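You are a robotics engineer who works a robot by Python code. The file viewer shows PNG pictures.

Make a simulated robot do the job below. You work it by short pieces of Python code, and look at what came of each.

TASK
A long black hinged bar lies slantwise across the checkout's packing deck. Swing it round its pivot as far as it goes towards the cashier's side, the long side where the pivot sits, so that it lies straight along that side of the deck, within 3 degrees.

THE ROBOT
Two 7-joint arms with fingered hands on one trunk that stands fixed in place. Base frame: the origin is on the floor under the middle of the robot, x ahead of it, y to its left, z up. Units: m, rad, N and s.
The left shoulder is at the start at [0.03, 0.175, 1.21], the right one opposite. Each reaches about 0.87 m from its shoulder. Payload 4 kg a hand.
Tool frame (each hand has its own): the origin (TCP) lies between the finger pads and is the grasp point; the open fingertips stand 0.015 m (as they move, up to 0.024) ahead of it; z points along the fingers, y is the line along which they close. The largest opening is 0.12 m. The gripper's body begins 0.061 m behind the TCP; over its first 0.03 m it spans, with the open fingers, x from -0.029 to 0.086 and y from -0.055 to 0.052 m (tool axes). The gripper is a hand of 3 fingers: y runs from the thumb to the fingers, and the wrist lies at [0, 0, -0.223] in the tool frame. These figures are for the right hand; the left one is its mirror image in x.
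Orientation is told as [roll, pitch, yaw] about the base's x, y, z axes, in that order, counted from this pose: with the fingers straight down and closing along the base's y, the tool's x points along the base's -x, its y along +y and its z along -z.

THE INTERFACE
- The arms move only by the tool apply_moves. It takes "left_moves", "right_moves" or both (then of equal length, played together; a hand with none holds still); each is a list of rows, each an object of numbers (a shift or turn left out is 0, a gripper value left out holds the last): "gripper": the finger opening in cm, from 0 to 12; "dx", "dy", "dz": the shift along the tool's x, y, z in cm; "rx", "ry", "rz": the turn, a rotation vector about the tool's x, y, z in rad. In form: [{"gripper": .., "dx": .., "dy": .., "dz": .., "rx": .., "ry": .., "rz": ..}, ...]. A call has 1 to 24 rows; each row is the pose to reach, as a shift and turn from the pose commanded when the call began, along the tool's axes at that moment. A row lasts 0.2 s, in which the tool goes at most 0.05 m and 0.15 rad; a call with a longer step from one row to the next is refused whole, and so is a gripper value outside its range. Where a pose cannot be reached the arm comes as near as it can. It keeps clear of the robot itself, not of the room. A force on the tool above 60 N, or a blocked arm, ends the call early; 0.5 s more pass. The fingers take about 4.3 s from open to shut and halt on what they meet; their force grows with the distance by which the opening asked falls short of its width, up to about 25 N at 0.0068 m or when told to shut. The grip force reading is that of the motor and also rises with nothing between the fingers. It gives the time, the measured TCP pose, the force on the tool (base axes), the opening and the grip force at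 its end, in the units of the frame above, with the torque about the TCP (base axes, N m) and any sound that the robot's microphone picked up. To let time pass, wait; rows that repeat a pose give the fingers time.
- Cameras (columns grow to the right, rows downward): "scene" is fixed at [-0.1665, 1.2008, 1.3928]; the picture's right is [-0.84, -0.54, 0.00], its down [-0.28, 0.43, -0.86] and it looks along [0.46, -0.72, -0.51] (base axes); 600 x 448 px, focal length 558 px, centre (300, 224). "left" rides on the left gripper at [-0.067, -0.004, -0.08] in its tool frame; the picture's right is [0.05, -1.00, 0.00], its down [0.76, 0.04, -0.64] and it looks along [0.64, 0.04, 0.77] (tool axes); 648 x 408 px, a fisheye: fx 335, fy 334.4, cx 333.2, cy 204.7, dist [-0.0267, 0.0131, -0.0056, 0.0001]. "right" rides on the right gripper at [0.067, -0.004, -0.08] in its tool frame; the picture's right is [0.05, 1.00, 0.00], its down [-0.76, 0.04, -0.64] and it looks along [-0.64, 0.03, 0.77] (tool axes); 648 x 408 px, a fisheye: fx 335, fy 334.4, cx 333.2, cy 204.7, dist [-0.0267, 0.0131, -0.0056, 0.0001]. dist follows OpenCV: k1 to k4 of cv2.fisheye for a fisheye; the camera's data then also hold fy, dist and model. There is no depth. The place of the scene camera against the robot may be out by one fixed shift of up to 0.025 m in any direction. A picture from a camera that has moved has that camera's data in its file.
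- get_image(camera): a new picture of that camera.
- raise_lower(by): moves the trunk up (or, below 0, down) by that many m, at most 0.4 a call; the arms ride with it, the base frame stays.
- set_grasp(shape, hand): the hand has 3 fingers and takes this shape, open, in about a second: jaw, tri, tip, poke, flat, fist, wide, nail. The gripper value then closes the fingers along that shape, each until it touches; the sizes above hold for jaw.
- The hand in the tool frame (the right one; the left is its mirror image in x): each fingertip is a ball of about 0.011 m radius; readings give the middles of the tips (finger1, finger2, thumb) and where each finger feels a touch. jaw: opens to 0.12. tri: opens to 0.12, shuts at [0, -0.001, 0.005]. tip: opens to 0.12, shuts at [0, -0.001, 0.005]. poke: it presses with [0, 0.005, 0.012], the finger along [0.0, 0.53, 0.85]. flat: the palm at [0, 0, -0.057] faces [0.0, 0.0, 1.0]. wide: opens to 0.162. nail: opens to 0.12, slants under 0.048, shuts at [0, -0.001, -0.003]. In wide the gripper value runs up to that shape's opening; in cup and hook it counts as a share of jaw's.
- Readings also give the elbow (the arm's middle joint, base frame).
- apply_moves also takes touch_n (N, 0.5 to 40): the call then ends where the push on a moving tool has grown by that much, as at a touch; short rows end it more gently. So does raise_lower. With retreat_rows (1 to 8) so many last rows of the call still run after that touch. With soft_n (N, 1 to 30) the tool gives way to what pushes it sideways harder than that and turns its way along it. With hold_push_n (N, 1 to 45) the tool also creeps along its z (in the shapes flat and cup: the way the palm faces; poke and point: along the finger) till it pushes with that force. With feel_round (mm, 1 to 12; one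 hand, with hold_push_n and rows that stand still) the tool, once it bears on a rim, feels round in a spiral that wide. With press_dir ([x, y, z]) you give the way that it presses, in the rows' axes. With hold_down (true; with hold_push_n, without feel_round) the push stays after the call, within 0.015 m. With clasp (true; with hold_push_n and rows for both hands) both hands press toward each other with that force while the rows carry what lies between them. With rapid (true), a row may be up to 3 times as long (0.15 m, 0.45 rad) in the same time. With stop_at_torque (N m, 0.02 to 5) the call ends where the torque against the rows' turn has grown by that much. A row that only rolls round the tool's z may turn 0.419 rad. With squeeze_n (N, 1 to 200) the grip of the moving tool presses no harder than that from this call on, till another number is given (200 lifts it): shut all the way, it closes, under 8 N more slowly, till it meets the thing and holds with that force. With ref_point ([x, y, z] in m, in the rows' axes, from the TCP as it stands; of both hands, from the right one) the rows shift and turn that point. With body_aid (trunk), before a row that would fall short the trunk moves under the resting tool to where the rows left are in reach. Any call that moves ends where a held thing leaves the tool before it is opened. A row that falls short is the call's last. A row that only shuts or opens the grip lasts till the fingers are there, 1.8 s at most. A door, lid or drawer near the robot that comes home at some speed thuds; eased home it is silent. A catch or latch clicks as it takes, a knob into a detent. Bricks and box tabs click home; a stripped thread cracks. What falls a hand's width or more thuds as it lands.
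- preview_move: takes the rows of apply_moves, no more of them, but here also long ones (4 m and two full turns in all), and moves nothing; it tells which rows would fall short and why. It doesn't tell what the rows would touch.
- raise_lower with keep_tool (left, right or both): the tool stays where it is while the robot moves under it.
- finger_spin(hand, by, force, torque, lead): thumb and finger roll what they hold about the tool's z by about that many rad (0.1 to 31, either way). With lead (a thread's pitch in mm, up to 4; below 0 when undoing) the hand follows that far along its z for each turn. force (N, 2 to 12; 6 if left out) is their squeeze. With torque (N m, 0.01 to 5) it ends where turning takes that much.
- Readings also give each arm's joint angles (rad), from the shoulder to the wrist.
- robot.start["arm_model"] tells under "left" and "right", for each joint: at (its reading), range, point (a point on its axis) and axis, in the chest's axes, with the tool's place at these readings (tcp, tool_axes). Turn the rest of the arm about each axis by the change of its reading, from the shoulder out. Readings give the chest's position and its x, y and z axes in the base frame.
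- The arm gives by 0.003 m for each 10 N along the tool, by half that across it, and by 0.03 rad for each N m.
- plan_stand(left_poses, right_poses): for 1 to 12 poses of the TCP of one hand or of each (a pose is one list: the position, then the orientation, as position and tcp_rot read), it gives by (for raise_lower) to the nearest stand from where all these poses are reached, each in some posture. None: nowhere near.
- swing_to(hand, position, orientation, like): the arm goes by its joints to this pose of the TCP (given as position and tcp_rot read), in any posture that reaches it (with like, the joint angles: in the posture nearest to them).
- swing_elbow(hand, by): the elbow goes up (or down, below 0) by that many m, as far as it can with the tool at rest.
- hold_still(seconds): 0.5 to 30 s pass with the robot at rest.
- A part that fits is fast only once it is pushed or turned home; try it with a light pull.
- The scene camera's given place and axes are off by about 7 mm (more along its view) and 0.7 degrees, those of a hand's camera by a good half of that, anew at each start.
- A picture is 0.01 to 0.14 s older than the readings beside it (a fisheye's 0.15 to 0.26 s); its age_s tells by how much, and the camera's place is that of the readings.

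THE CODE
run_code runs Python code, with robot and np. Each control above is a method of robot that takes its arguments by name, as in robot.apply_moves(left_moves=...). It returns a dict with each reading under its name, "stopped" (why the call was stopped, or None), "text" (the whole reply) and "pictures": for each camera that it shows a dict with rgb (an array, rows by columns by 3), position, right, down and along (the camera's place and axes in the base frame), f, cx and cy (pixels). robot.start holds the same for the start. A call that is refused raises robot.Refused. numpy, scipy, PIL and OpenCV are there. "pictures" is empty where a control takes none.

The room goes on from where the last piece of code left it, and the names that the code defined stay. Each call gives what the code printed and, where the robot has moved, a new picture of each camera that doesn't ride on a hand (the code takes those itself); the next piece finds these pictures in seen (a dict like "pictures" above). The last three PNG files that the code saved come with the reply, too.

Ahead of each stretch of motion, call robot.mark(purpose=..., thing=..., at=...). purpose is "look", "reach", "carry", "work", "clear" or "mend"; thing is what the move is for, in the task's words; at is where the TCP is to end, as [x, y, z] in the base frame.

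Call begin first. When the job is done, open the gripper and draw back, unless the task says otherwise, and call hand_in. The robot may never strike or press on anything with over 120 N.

Request:
begin()

```text
The code runs in /workdir/runs/start0.
time: 0.0
left_position: [0.336, 0.4157, 1.1343]
left_tcp_rot: [0.0, 0.001, 0.0]
left_force: [0.4, 0.3, 0.0]
left_wrist_torque: [-0.02, 0.01, -0.01]
left_width: 0.12
left_gripper_force: 0.0
left_shape: jaw
left_fingertips: [[-0.015, 0.0707, 0.0049], [0.0148, 0.0702, 0.0051], [0.0001, -0.0717, 0.003]]
left_joint angles: [0.295, 0.082, -0.241, 1.965, -0.349, 0.942, 1.222]
left_elbow: [0.0871, 0.3103, 1.5101]
right_position: [0.4476, 0.0026, 1.0863]
right_tcp_rot: [0.002, 0.0, 0.0]
right_force: [-0.7, 0.0, 0.4]
right_wrist_torque: [0.0, -0.01, 0.02]
right_width: 0.1199
right_gripper_force: 0.0
right_shape: jaw
right_fingertips: [[0.0151, 0.0698, 0.0042], [-0.0151, 0.0696, 0.005], [-0.0008, -0.0719, 0.0024]]
right_joint angles: [-0.408, 0.667, 0.054, 1.759, -0.44, 0.925, -0.815]
right_elbow: [0.2411, -0.1654, 1.4679]
trunk travel left (down, up): [-0.272, 0.268]
chest position: [-0.0006, 0.0006, 1.2099]
chest axes: [[1.0, 0.0, -0.0003], [0.0, 1.0, -0.0001], [0.0003, 0.0001, 1.0]]
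at 0 s; pictures: scene
```

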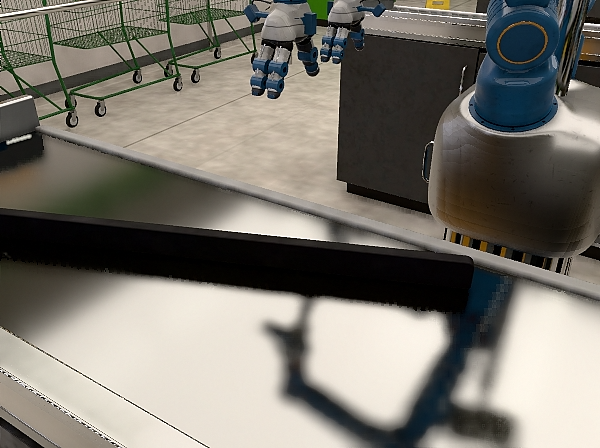

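```python
from PIL import Image
import cv2
print(robot.start.keys())
P={}
for c in ['scene','left','right']:
    r=robot.get_image(camera=c)
    p=r['pictures'][c]; P[c]=p
    print(c,{k:v for k,v in p.items() if k!='rgb'})
    Image.fromarray(p['rgb']).resize((p['rgb'].shape[1]*2,p['rgb'].shape[0]*2),Image.LANCZOS).save(f'{c}.png')
print(robot.start['arm_model'])
```

```text
dict_keys(['stopped', 'text', 'time', 'left_position', 'left_tcp_rot', 'left_force', 'left_wrist_torque', 'left_width', 'left_gripper_force', 'left_shape', 'left_fingertips', 'left_joint angles', 'left_elbow', 'right_position', 'right_tcp_rot', 'right_force', 'right_wrist_torque', 'right_width', 'right_gripper_force', 'right_shape', 'right_fingertips', 'right_joint angles', 'right_elbow', 'trunk travel left (down, up)', 'chest position', 'chest axes', 'pictures', 'arm_model'])
scene {'position': array([-0.1665,  1.2008,  1.3928]), 'right': array([-0.8439, -0.5365,  0.    ]), 'down': array([-0.276 ,  0.4341, -0.8575]), 'along': array([ 0.46  , -0.7237, -0.5144]), 'f': 558.2, 'cx': 300.0, 'cy': 224.0, 'age_s': 0.069}
left {'position': array([0.4021, 0.4113, 1.2137]), 'right': array([-5.420e-02, -9.985e-01, -6.000e-04]), 'down': array([-0.7644,  0.0411,  0.6434]), 'along': array([-0.6424,  0.0354, -0.7655]), 'f': 335.0, 'cx': 333.2, 'cy': 204.7, 'fy': 334.4, 'dist': array([-0.0267,  0.0131, -0.0056,  0.0001]), 'model': 'fisheye', 'age_s': 0.247}
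right {'position': array([ 3.8060e-01, -4.0000e-04,  1.1637e+00]), 'right': array([-5.370e-02,  9.985e-01, -1.000e-04]), 'down': array([0.7635, 0.041 , 0.6444]), 'along': array([ 0.6435,  0.0345, -0.7647]), 'f': 335.0, 'cx': 333.2, 'cy': 204.7, 'fy': 334.4, 'dist': array([-0.0267,  0.0131, -0.0056,  0.0001]), 'model': 'fisheye', 'age_s': 0.189}
{'left': {'at': [0.29583, 0.08168, -0.24068, 1.96611, -0.34889, 0.94248, 1.22138], 'range': [[-2.25147, 2.25147], [-1.46608, 2.05949], [-2.56563, 2.56563], [0.03491, 2.56563], [-2.86234, 2.86234], [-2.00713, 2.00713], [-3.00197, 3.00197]], 'point': [[0.0297, 0.1201, -0.1501], [0.0296, 0.1749, 0.0002], [0.0374, 0.2113, 0.0929], [0.0863, 0.3124, 0.3001], [0.1756, 0.358, 0.2698], [0.3344, 0.4159, 0.1471], [0.3344, 0.4159, 0.0771]], 'axis': [[-0.0003, 0.3429, 0.9394], [-0.2914, 0.8986, -0.3281], [-0.0778, -0.3641, -0.9281], [-0.5103, 0.8143, -0.2766], [-0.7605, -0.277, 0.5874], [-0.3423, 0.9396, 0.0], [-0.0004, -0.0002, 1.0]], 'slides': [False, False, False, False, False, False, False], 'tcp': [0.3345, 0.4159, -0.0755], 'tool_axes': [[-1.0, 0.0001, -0.0004], [0.0001, 1.0, 0.0002], [0.0004, 0.0002, -1.0]]}, 'right': {'at': [-0.40823, 0.66602, 0.05341, 1.75894, -0.43912, 0.9252, -0.81472], 'range': [[-2.25147, 2.25147], [-1.46608, 2.05949], [-2.56563, 2.56563], [0.03491, 2.56563], [-2.86234, 2.86234], [-2.00713, 2.00713], [-3.00197, 3.00197]], 'point': [[0.0297, -0.1202, -0.1501], [0.0296, -0.1751, 0.0002], [0.0862, -0.179, 0.0824], [0.2434, -0.1683, 0.2577], [0.3253, -0.1122, 0.2246], [0.4468, 0.0023, 0.0989], [0.4468, 0.0023, 0.0289]], 'axis': [[0.0003, 0.343, -0.9394], [-0.397, 0.8622, 0.3147], [0.5668, -0.0393, 0.8229], [-0.435, 0.834, 0.3395], [0.5813, 0.548, -0.6015], [-0.6861, 0.7275, -0.0002], [0.0004, 0.0, -1.0]], 'slides': [False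, False, False, False, False, False, False], 'tcp': [0.4469, 0.0023, -0.1237], 'tool_axes': [[-1.0, 0.0, -0.0004], [0.0, 1.0, 0.0], [0.0004, 0.0, -1.0]]}}
at 0 s; pictures: scene.png, left.png, right.png
```

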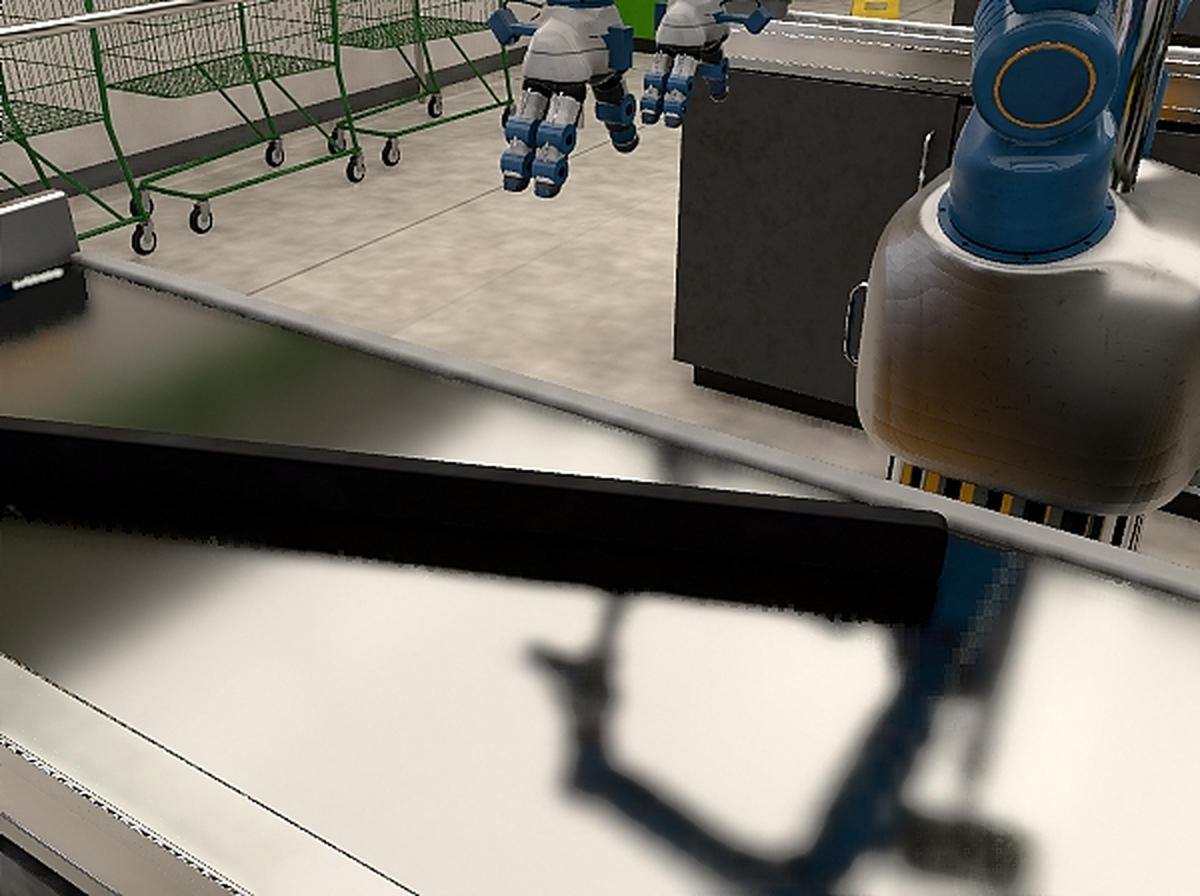

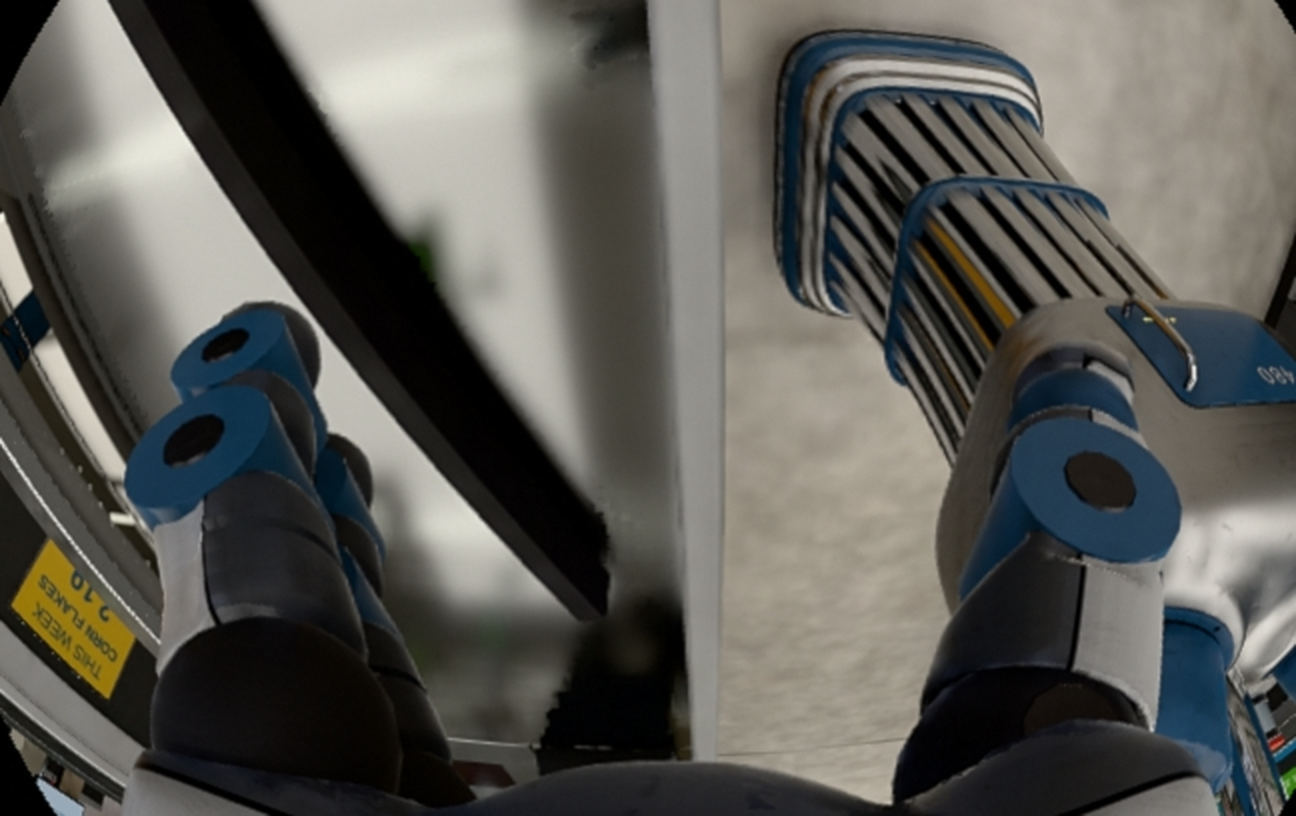

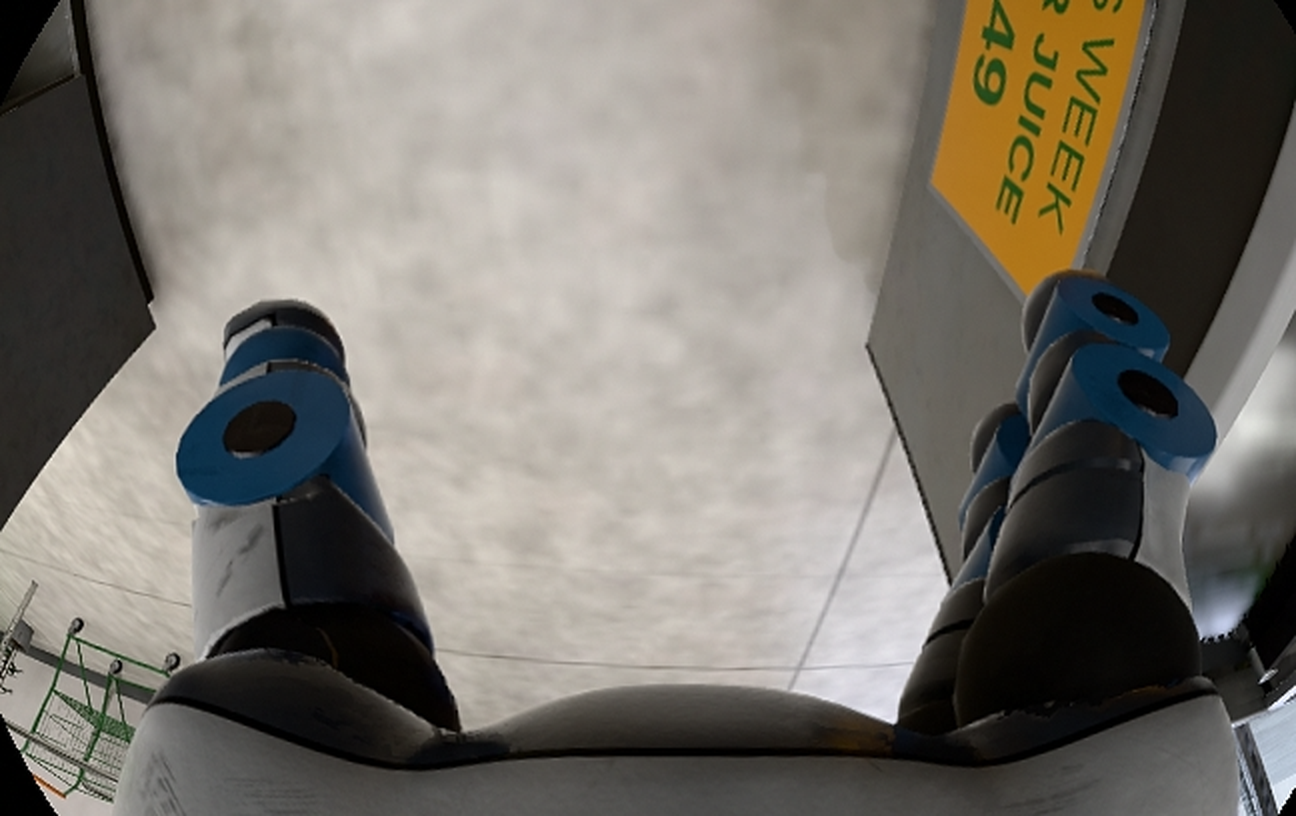

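```python
def ray(p,u,v):
    if p.get('model')=='fisheye':
        K=np.array([[p['f'],0,p['cx']],[0,p['fy'],p['cy']],[0,0,1.]])
        xd=(u-p['cx'])/p['f']; yd=(v-p['cy'])/p['fy']
        td=np.hypot(xd,yd); t=td; k=p['dist']
        for _ in range(20):
            t=td/(1+k[0]*t**2+k[1]*t**4+k[2]*t**6+k[3]*t**8)
        s=np.sin(t)/max(td,1e-9)
        d=np.array([xd*s,yd*s,np.cos(t)])
    else:
        d=np.array([(u-p['cx'])/p['f'],(v-p['cy'])/p['f'],1.])
    w=d[0]*np.array(p['right'])+d[1]*np.array(p['down'])+d[2]*np.array(p['along'])
    return np.array(p['position']),w/np.linalg.norm(w)
def onz(p,u,v,z):
    o,d=ray(p,u,v); return o+d*(z-o[2])/d[2]
def proj(p,X):
    X=np.asarray(X,float)-np.array(p['position'])
    x=X@np.array(p['right']);y=X@np.array(p['down']);z=X@np.array(p['along'])
    if p.get('model')=='fisheye':
        r=np.hypot(x,y);t=np.arctan2(r,z);k=p['dist']
        td=t*(1+k[0]*t**2+k[1]*t**4+k[2]*t**6+k[3]*t**8)
        return np.stack([p['cx']+p['f']*td*x/np.maximum(r,1e-9),p['cy']+p['fy']*td*y/np.maximum(r,1e-9)],-1)
    z=np.where(z>1e-3,z,np.nan)
    return np.stack([p['cx']+p['f']*x/z,p['cy']+p['f']*y/z],-1)
def tri(*rs):
    A=np.zeros((3,3));b=np.zeros(3)
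    for o,d in rs:
        M=np.eye(3)-np.outer(d,d);A+=M;b+=M@o
    X=np.linalg.solve(A,b)
    return X,[np.linalg.norm(np.cross(X-o,d)) for o,d in rs]
def crop(p,box,s,name,g=0.5):
    a=(255*(p['rgb']/255.)**g).astype(np.uint8)
    im=Image.fromarray(a).crop(box); im=im.resize((im.width*s,im.height*s),Image.BICUBIC); im.save(name)
crop(P['scene'],(400,220,520,340),8,'a.png',0.45)
crop(P['left'],(240,220,380,340),8,'b.png',0.45)
crop(P['scene'],(0,80,300,448),3,'c.png',0.5)
```

```text
at 0 s; pictures: a.png, b.png, c.png
```

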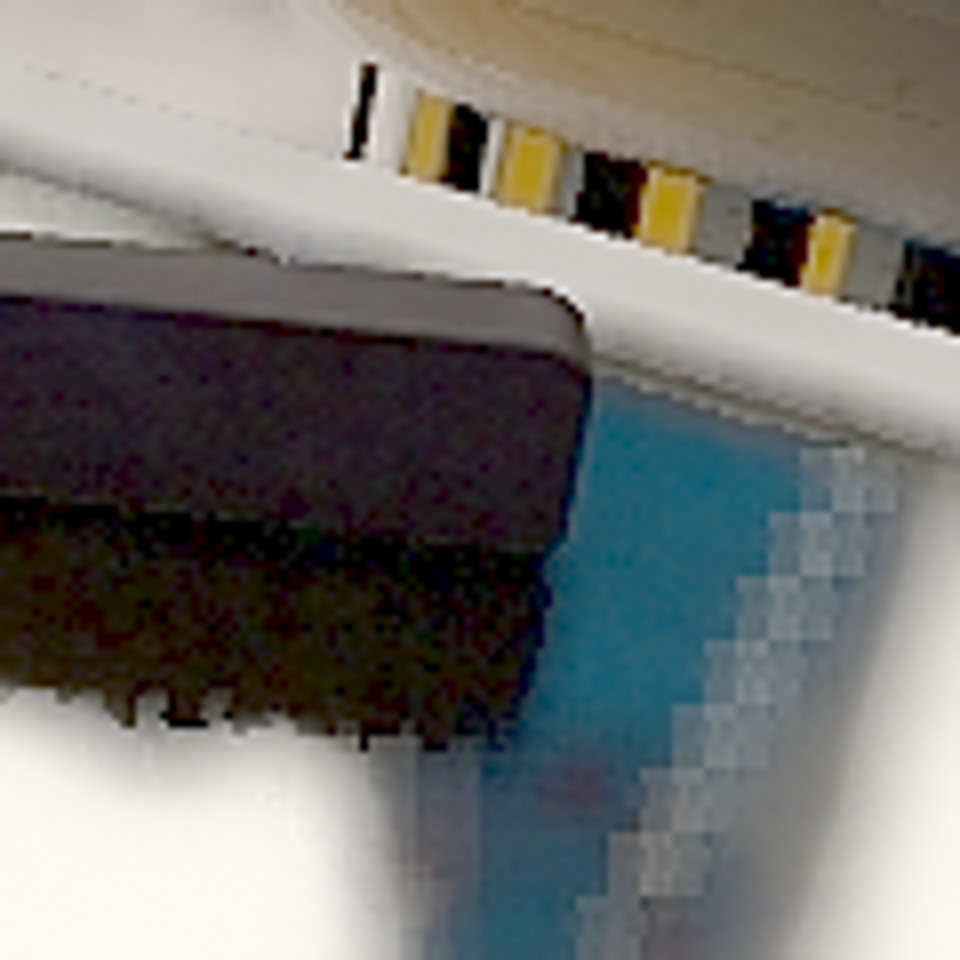

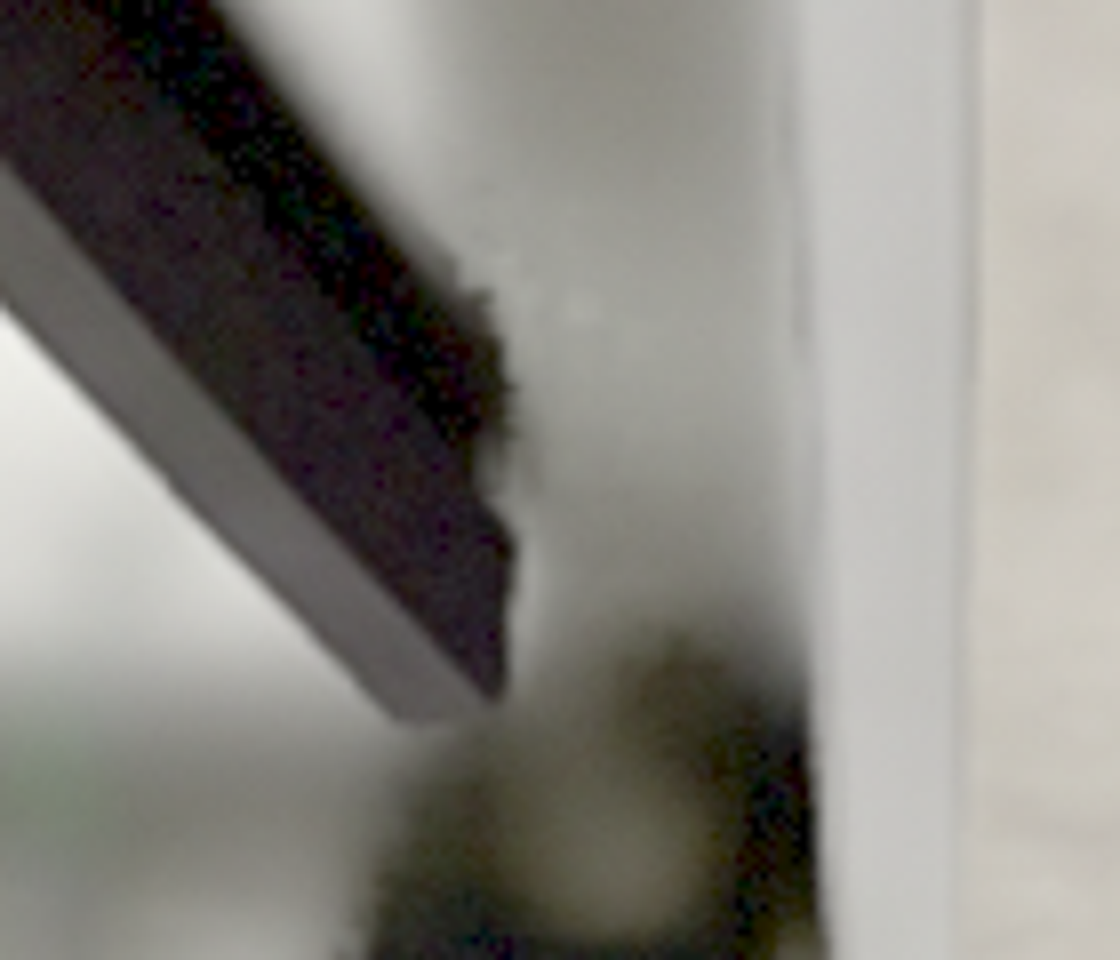

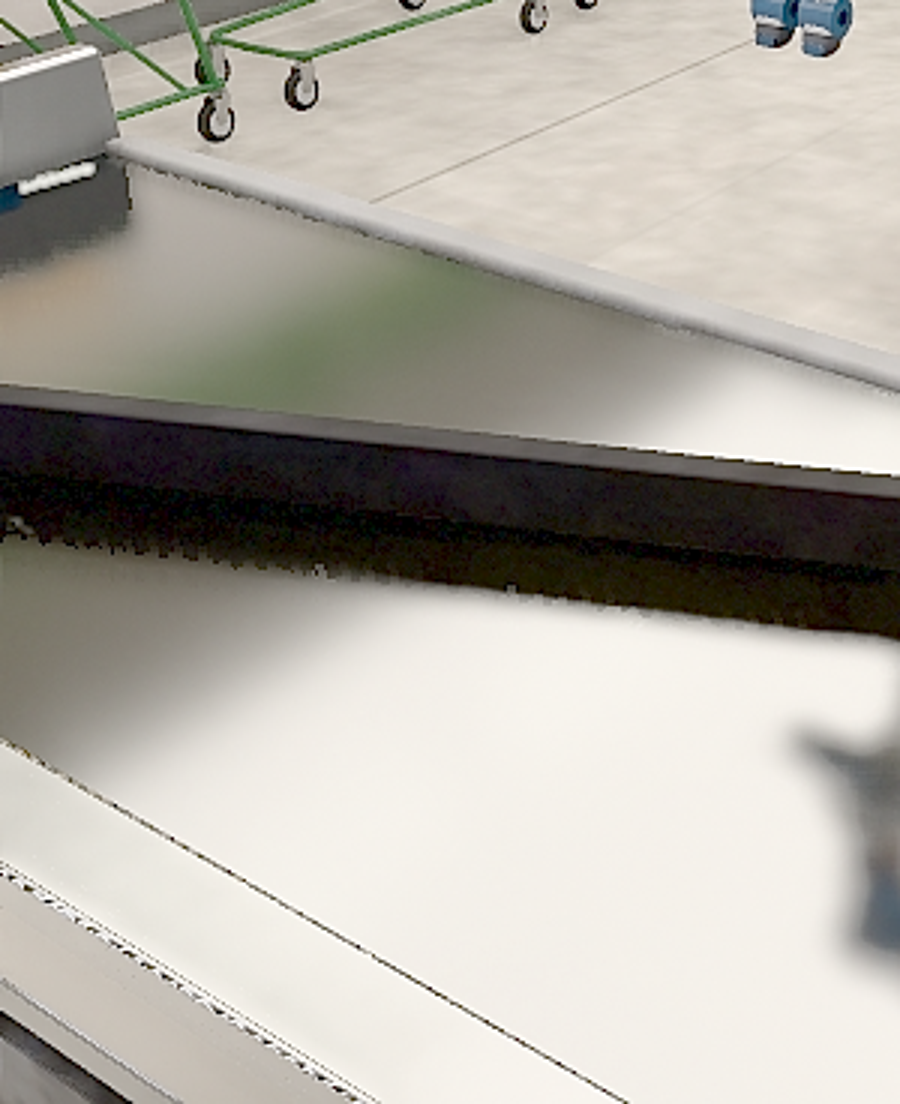

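```python
S=P['scene'];L=P['left']
print(tri(ray(S,470,256.5),ray(L,302.5,307.5)))
print(tri(ray(S,472.5,264.5),ray(L,289.4,310)))
for z in [0.85,0.88,0.9,0.92,0.95]:
    print(z)
    print(' scene top +y edge',onz(S,0,80+405/3,z).round(3),onz(S,300,80+497/3,z).round(3),onz(S,400,220+298/8,z).round(3),onz(S,470,264,z).round(3))
    print(' scene top -y edge',onz(S,0,80+385/3,z).round(3),onz(S,300,80+476/3,z).round(3),onz(S,400,220+232/8,z).round(3),onz(S,467,256,z).round(3))
    print(' left top +y edge',onz(L,52.5,0,z).round(3),onz(L,240,220+305/8,z).round(3),onz(L,289.4,310,z).round(3))
def ortho(p,z,x0=-0.5,x1=1.3,y0=0.2,y1=1.3,s=700,g=0.55):
    xs=np.arange(x0,x1,1/s);ys=np.arange(y1,y0,-1/s)
    X,Y=np.meshgrid(xs,ys)
    uv=proj(p,np.stack([X,Y,np.full_like(X,z)],-1)).astype(np.float32)
    uv=np.nan_to_num(uv,nan=-10)
    a=(255*(p['rgb']/255.)**g).astype(np.uint8)
    im=cv2.remap(a,uv[...,0],uv[...,1],cv2.INTER_LINEAR)
    for x in np.arange(np.ceil(x0*10)/10,x1,0.1):
        u=int((x-x0)*s); cv2.line(im,(u,0),(u,8),(255,0,0),1); cv2.putText(im,f'{x:.1f}',(u-10,22),0,0.4,(255,0,0))
        for y in np.arange(np.ceil(y0*10)/10,y1,0.1):
            cv2.circle(im,(u,int((y1-y)*s)),1,(255,0,0),-1)
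    for y in np.arange(np.ceil(y0*10)/10,y1,0.1):
        cv2.putText(im,f'{y:.1f}',(3,int((y1-y)*s)+4),0,0.4,(255,0,0))
    return im
Image.fromarray(ortho(S,0.92)).save('a.png')
Image.fromarray(ortho(L,0.92)).save('b.png')
Image.fromarray(ortho(P['right'],0.92)).save('c.png')
```

```text
(array([-0.01830578,  0.48651032,  0.9359992 ]), [np.float64(0.01069291824033628), np.float64(0.010692918240336273)])
(array([-0.02754356,  0.50716875,  0.93610882]), [np.float64(0.009264162719735246), np.float64(0.0092641627197354)])
0.85
 scene top +y edge [0.829 0.721 0.85 ] [0.279 0.5   0.85 ] [0.114 0.439 0.85 ] [0.006 0.394 0.85 ]
 scene top -y edge [0.853 0.705 0.85 ] [0.291 0.481 0.85 ] [0.125 0.415 0.85 ] [0.018 0.373 0.85 ]
 left top +y edge [0.463 0.772 0.85 ] [-0.014  0.594  0.85 ] [-0.18   0.533  0.85 ]
0.88
 scene top +y edge [0.774 0.748 0.88 ] [0.254 0.539 0.88 ] [0.099 0.481 0.88 ] [-0.003  0.439  0.88 ]
 scene top -y edge [0.797 0.733 0.88 ] [0.266 0.521 0.88 ] [0.109 0.458 0.88 ] [0.008 0.419 0.88 ]
 left top +y edge [0.458 0.743 0.88 ] [0.02  0.579 0.88 ] [-0.132  0.523  0.88 ]
0.9
 scene top +y edge [0.737 0.765 0.9  ] [0.238 0.565 0.9  ] [0.088 0.509 0.9  ] [-0.01   0.468  0.9  ]
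 scene top -y edge [0.759 0.751 0.9  ] [0.249 0.547 0.9  ] [0.098 0.487 0.9  ] [0.001 0.449 0.9  ]
 left top +y edge [0.454 0.723 0.9  ] [0.043 0.569 0.9  ] [-0.1    0.516  0.9  ]
0.92
 scene top +y edge [0.701 0.783 0.92 ] [0.221 0.591 0.92 ] [0.078 0.537 0.92 ] [-0.016  0.498  0.92 ]
 scene top -y edge [0.722 0.769 0.92 ] [0.232 0.574 0.92 ] [0.087 0.516 0.92 ] [-0.006  0.48   0.92 ]
 left top +y edge [0.451 0.703 0.92 ] [0.066 0.559 0.92 ] [-0.068  0.51   0.92 ]
0.95
 scene top +y edge [0.646 0.809 0.95 ] [0.197 0.629 0.95 ] [0.062 0.579 0.95 ] [-0.026  0.543  0.95 ]
 scene top -y edge [0.665 0.797 0.95 ] [0.207 0.613 0.95 ] [0.071 0.56  0.95 ] [-0.016  0.526  0.95 ]
 left top +y edge [0.446 0.673 0.95 ] [0.1   0.544 0.95 ] [-0.02   0.499  0.95 ]
at 0 s; pictures: a.png, b.png, c.png
```

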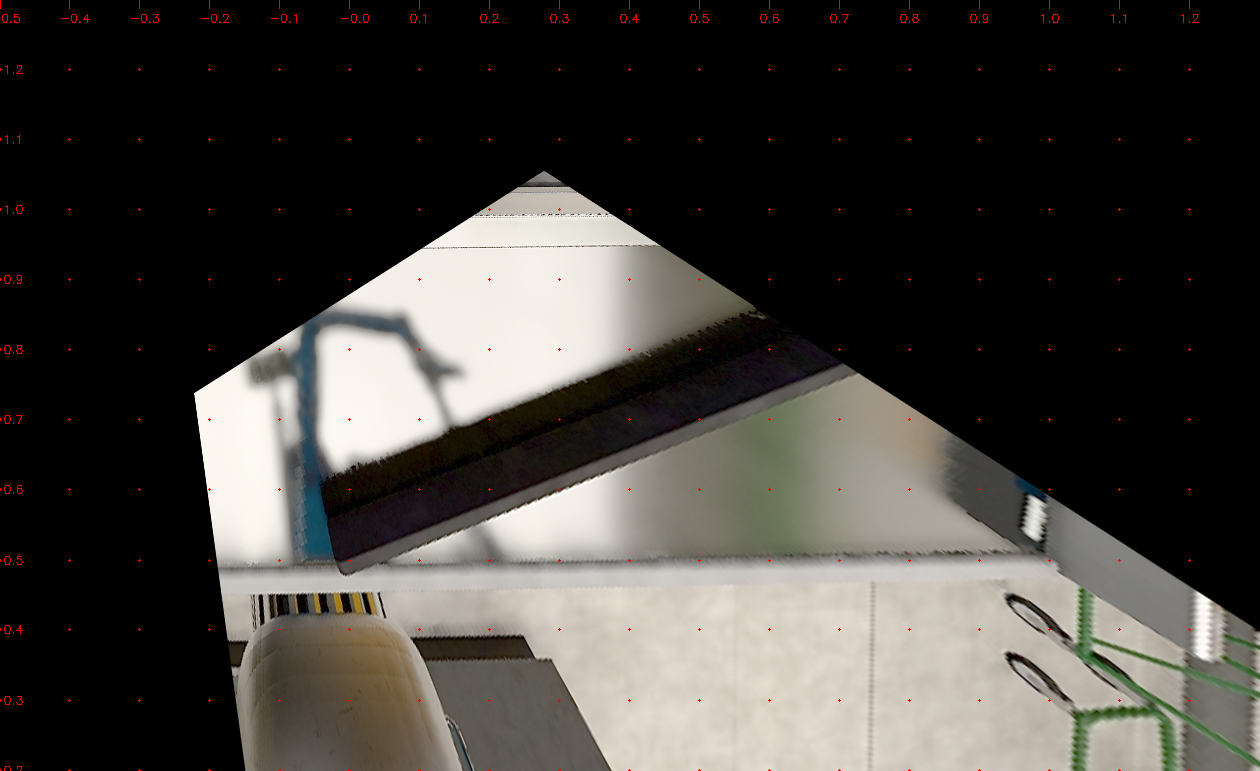

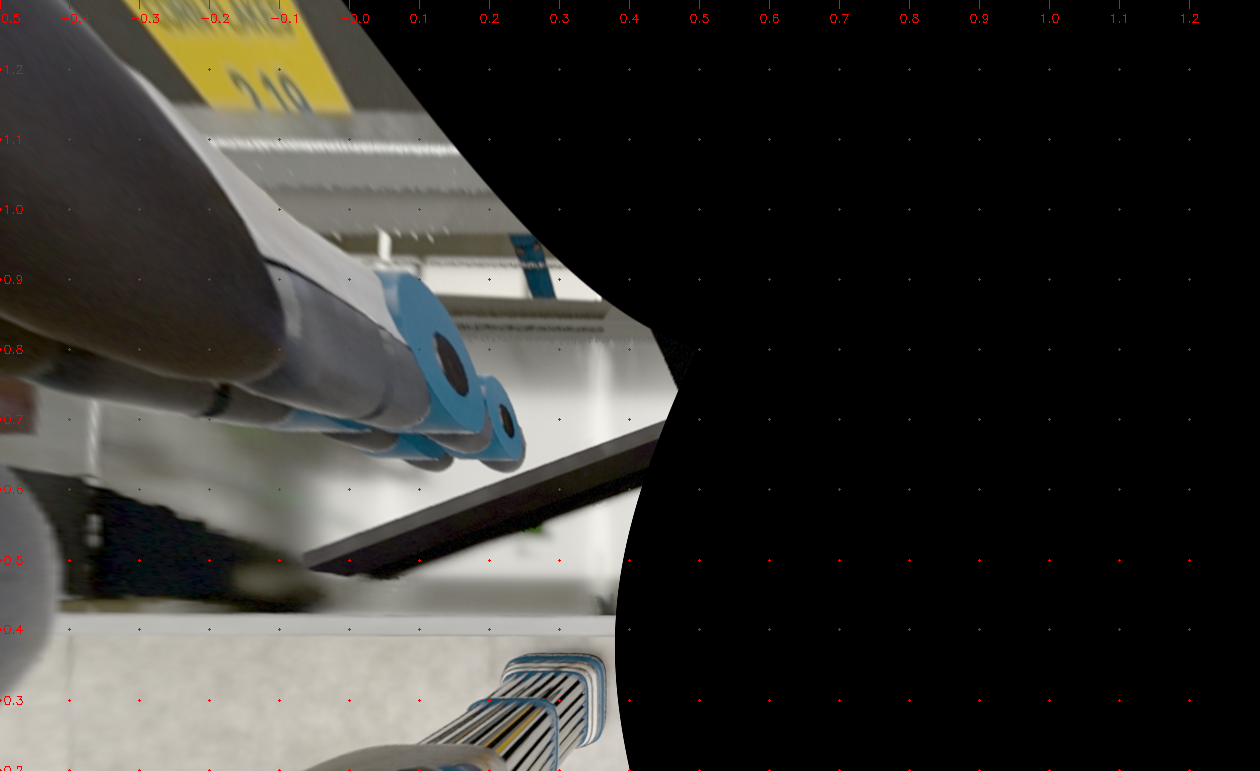

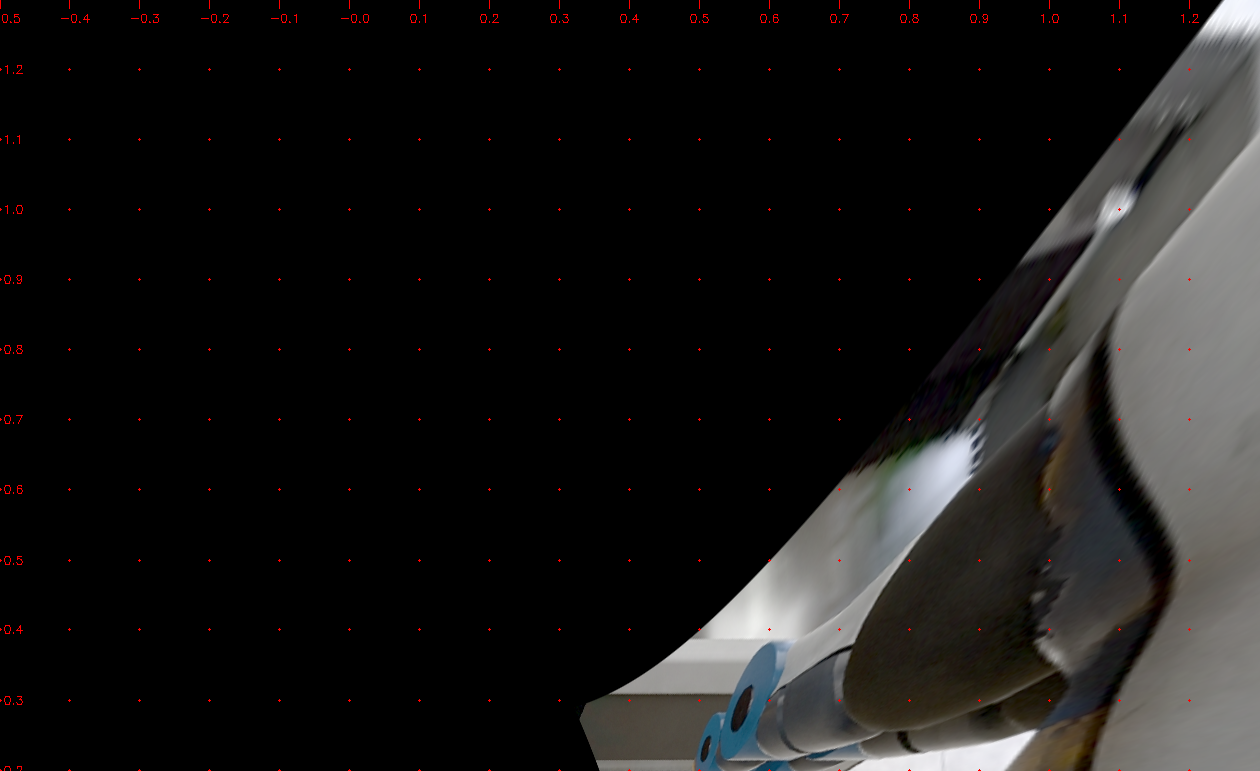

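```python
def avg(c,n=6):
    ps=[robot.get_image(camera=c)['pictures'][c] for _ in range(n)]
    p=dict(ps[-1]); p['rgb']=np.mean([q['rgb'].astype(float) for q in ps],0); return p
S=avg('scene');L=avg('left');R=avg('right')
crop(R,(560,130,648,408),5,'a.png',0.45)
crop(L,(0,0,200,408),3,'b.png',0.55)
crop(S,(230,0,400,110),7,'c.png',0.7)
from scipy.spatial.transform import Rotation as Ro
R0=np.diag([-1.,1,-1])
def Rm(rpy): return Ro.from_euler('xyz',rpy).as_matrix()@R0
st=robot.start
for h in ['left','right']:
    for t in st[h+'_fingertips']:
        X=np.array(st[h+'_position'])+Rm(st[h+'_tcp_rot'])@np.array(t)
        uv=proj(S,X); print(h,X.round(3),uv.round(1),((uv-[230,0])*7).round(0))
```

```text
left [0.351 0.486 1.129] [266.5  81.7] [256. 572.]
left [0.321 0.486 1.129] [282.2  84.7] [365. 593.]
left [0.336 0.344 1.131] [320.2  61.8] [632. 433.]
right [0.432 0.072 1.082] [344.5  50.6] [802. 354.]
right [0.463 0.072 1.081] [332.8  49.2] [720. 344.]
right [ 0.448 -0.069  1.084] [366.6  37. ] [957. 259.]
at 0 s; pictures: a.png, b.png, c.png
```

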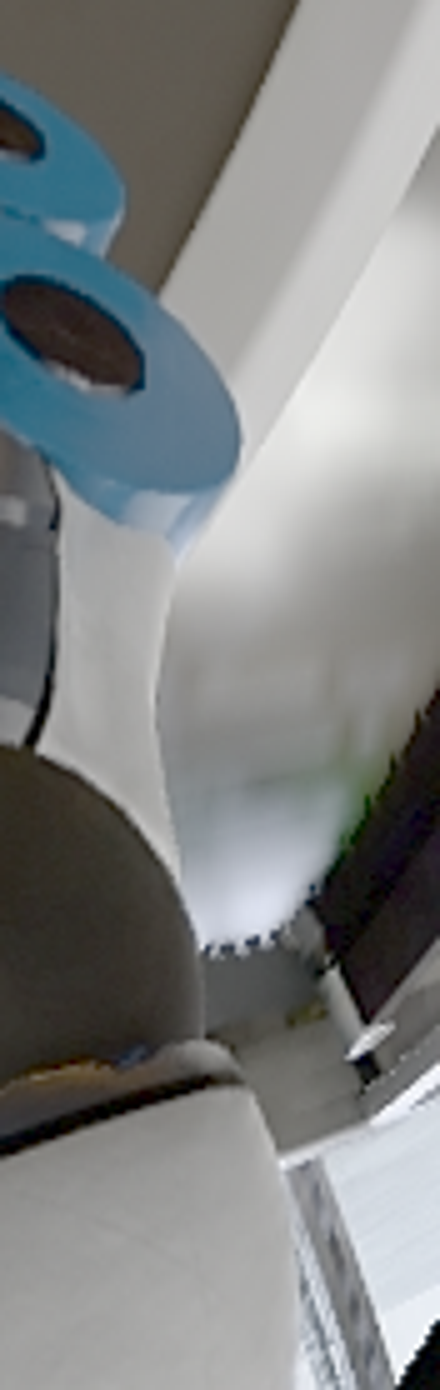

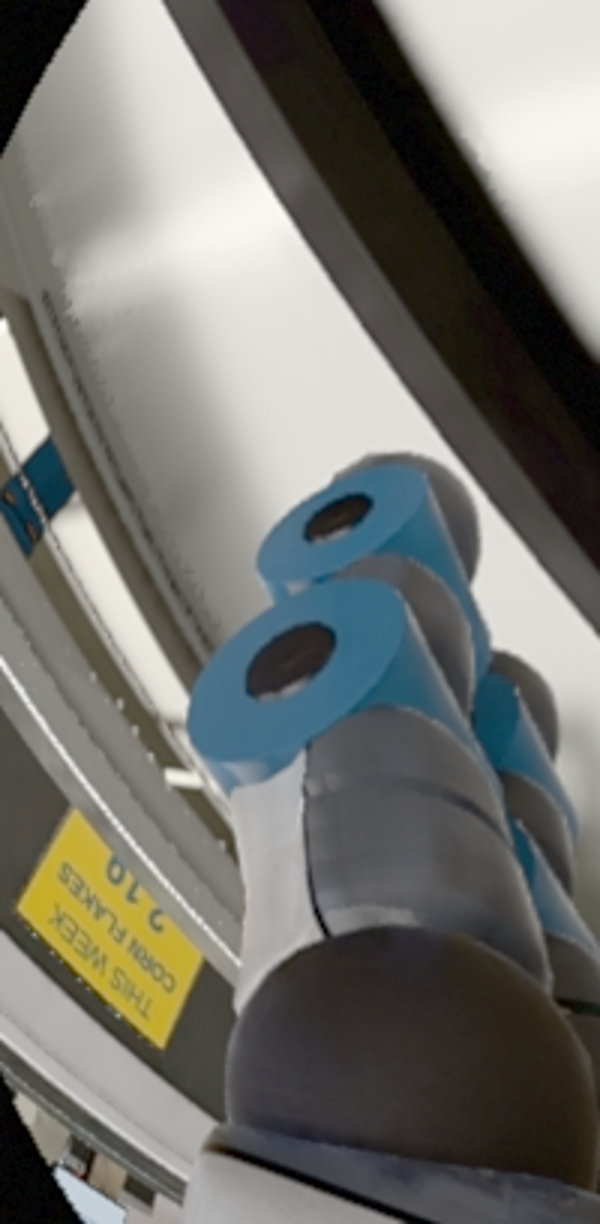

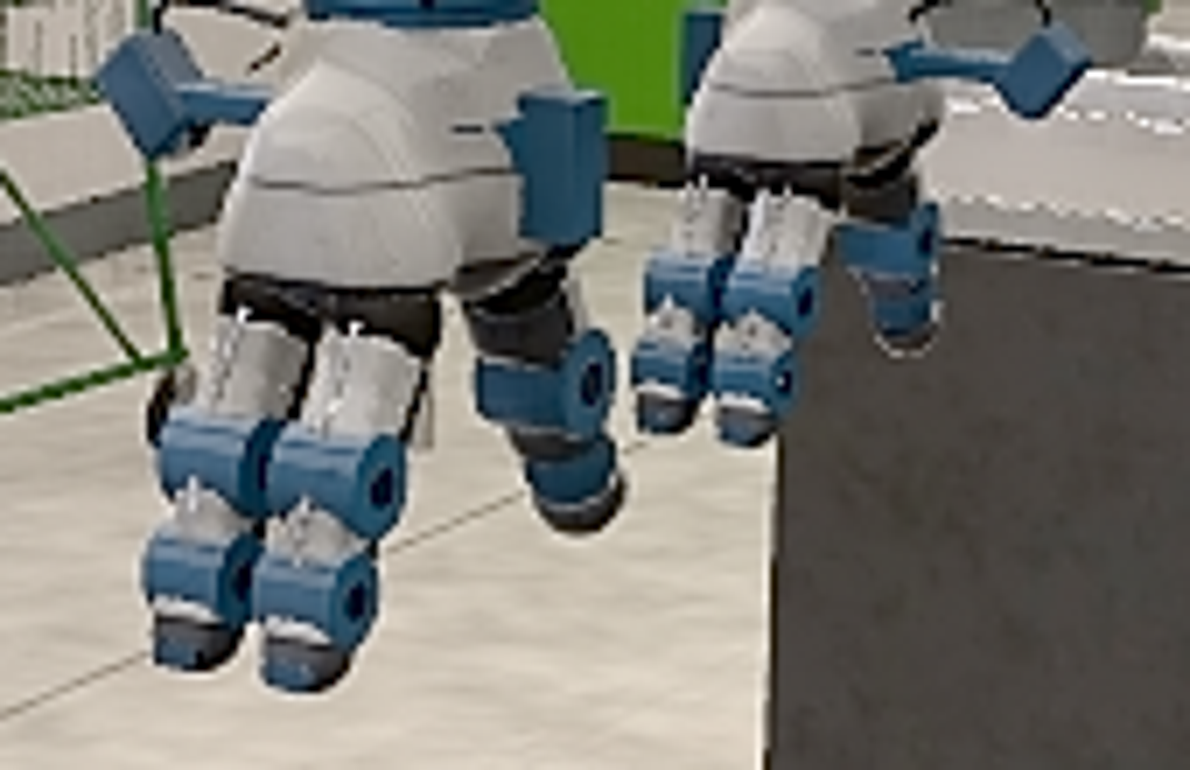

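```python
from scipy.optimize import least_squares
Xs=[];
for h in ['left','right']:
    for t in st[h+'_fingertips']:
        Xs.append(np.array(st[h+'_position'])+Rm(st[h+'_tcp_rot'])@np.array(t))
uvs=np.array([(200,627),(308,648),(578,488),(750,415),(668,403),(905,322)])/7+[230,0]-0.5
def corr(p,q):
    p=dict(p);Rr=Ro.from_rotvec(q[3:6]).as_matrix()
    p['position']=np.array(p['position'])+q[:3]
    for k in ['right','down','along']: p[k]=Rr@np.array(p[k])
    return p
def res(q):
    s=corr(S,q)
    r=list((proj(s,np.array(Xs))-uvs).ravel()/0.8)
    X=q[6:9]
    r+=list((proj(s,X)-[471,260.3])/1.5)+list((proj(L,X)-[295.5,308.5])/3)
    return np.r_[r,q[:3]/0.015,q[3:6]/0.012]
sol=least_squares(res,np.r_[np.zeros(6),-0.02,0.5,0.93]);print(sol.x.round(4),sol.fun.round(1))
qS=sol.x[:6];S2=corr(S,qS)
for z in [0.90,0.91,0.92,0.93,0.94]:
    print(z)
    print(' scene top +y edge',onz(S2,0,80+405/3,z).round(3),onz(S2,300,80+497/3,z).round(3),onz(S2,400,220+298/8,z).round(3),onz(S2,470,264,z).round(3))
    print(' left top +y edge',onz(L,52.5,0,z).round(3),onz(L,240,220+305/8,z).round(3),onz(L,289.4,310,z).round(3))
    print(' pivot',onz(R,633.5,338,z).round(3))
for z in [0.95,0.96,0.97]: print(' pivot',onz(R,633.5,338,z).round(3))
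Image.fromarray(ortho(S2,0.87)).save('a.png')
Image.fromarray(ortho(L,0.87)).save('b.png')
Image.fromarray(ortho(R,0.87)).save('c.png')
```

```text
[-5.900e-03 -8.000e-04  1.100e-03 -1.470e-02  1.000e-04 -7.200e-03
 -2.830e-02  4.928e-01  9.407e-01] [-0.  -0.1  0.1  0.  -0.3  0.5  0.  -0.2  0.2  0.1  0.1 -0.3  0.1 -0.1
 -0.1 -0.2 -0.4 -0.1  0.1 -1.2  0.  -0.6]
0.9
 scene top +y edge [0.742 0.744 0.9  ] [0.236 0.54  0.9  ] [0.083 0.483 0.9  ] [-0.017  0.441  0.9  ]
 left top +y edge [0.454 0.723 0.9  ] [0.043 0.569 0.9  ] [-0.1    0.516  0.9  ]
 pivot [1.157 1.094 0.9  ]
0.91
 scene top +y edge [0.723 0.753 0.91 ] [0.228 0.553 0.91 ] [0.078 0.497 0.91 ] [-0.02   0.456  0.91 ]
 left top +y edge [0.453 0.713 0.91 ] [0.055 0.564 0.91 ] [-0.084  0.513  0.91 ]
 pivot [1.127 1.053 0.91 ]
0.92
 scene top +y edge [0.705 0.762 0.92 ] [0.219 0.567 0.92 ] [0.073 0.512 0.92 ] [-0.023  0.472  0.92 ]
 left top +y edge [0.451 0.703 0.92 ] [0.066 0.559 0.92 ] [-0.068  0.51   0.92 ]
 pivot [1.098 1.011 0.92 ]
0.93
 scene top +y edge [0.686 0.772 0.93 ] [0.211 0.58  0.93 ] [0.068 0.526 0.93 ] [-0.027  0.487  0.93 ]
 left top +y edge [0.449 0.693 0.93 ] [0.077 0.554 0.93 ] [-0.052  0.506  0.93 ]
 pivot [1.068 0.97  0.93 ]
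0.94
 scene top +y edge [0.668 0.781 0.94 ] [0.203 0.593 0.94 ] [0.063 0.541 0.94 ] [-0.03   0.502  0.94 ]
 left top +y edge [0.448 0.683 0.94 ] [0.089 0.549 0.94 ] [-0.036  0.503  0.94 ]
 pivot [1.039 0.928 0.94 ]
 pivot [1.01  0.887 0.95 ]
 pivot [0.98  0.845 0.96 ]
 pivot [0.951 0.804 0.97 ]
at 0 s; pictures: a.png, b.png, c.png
```

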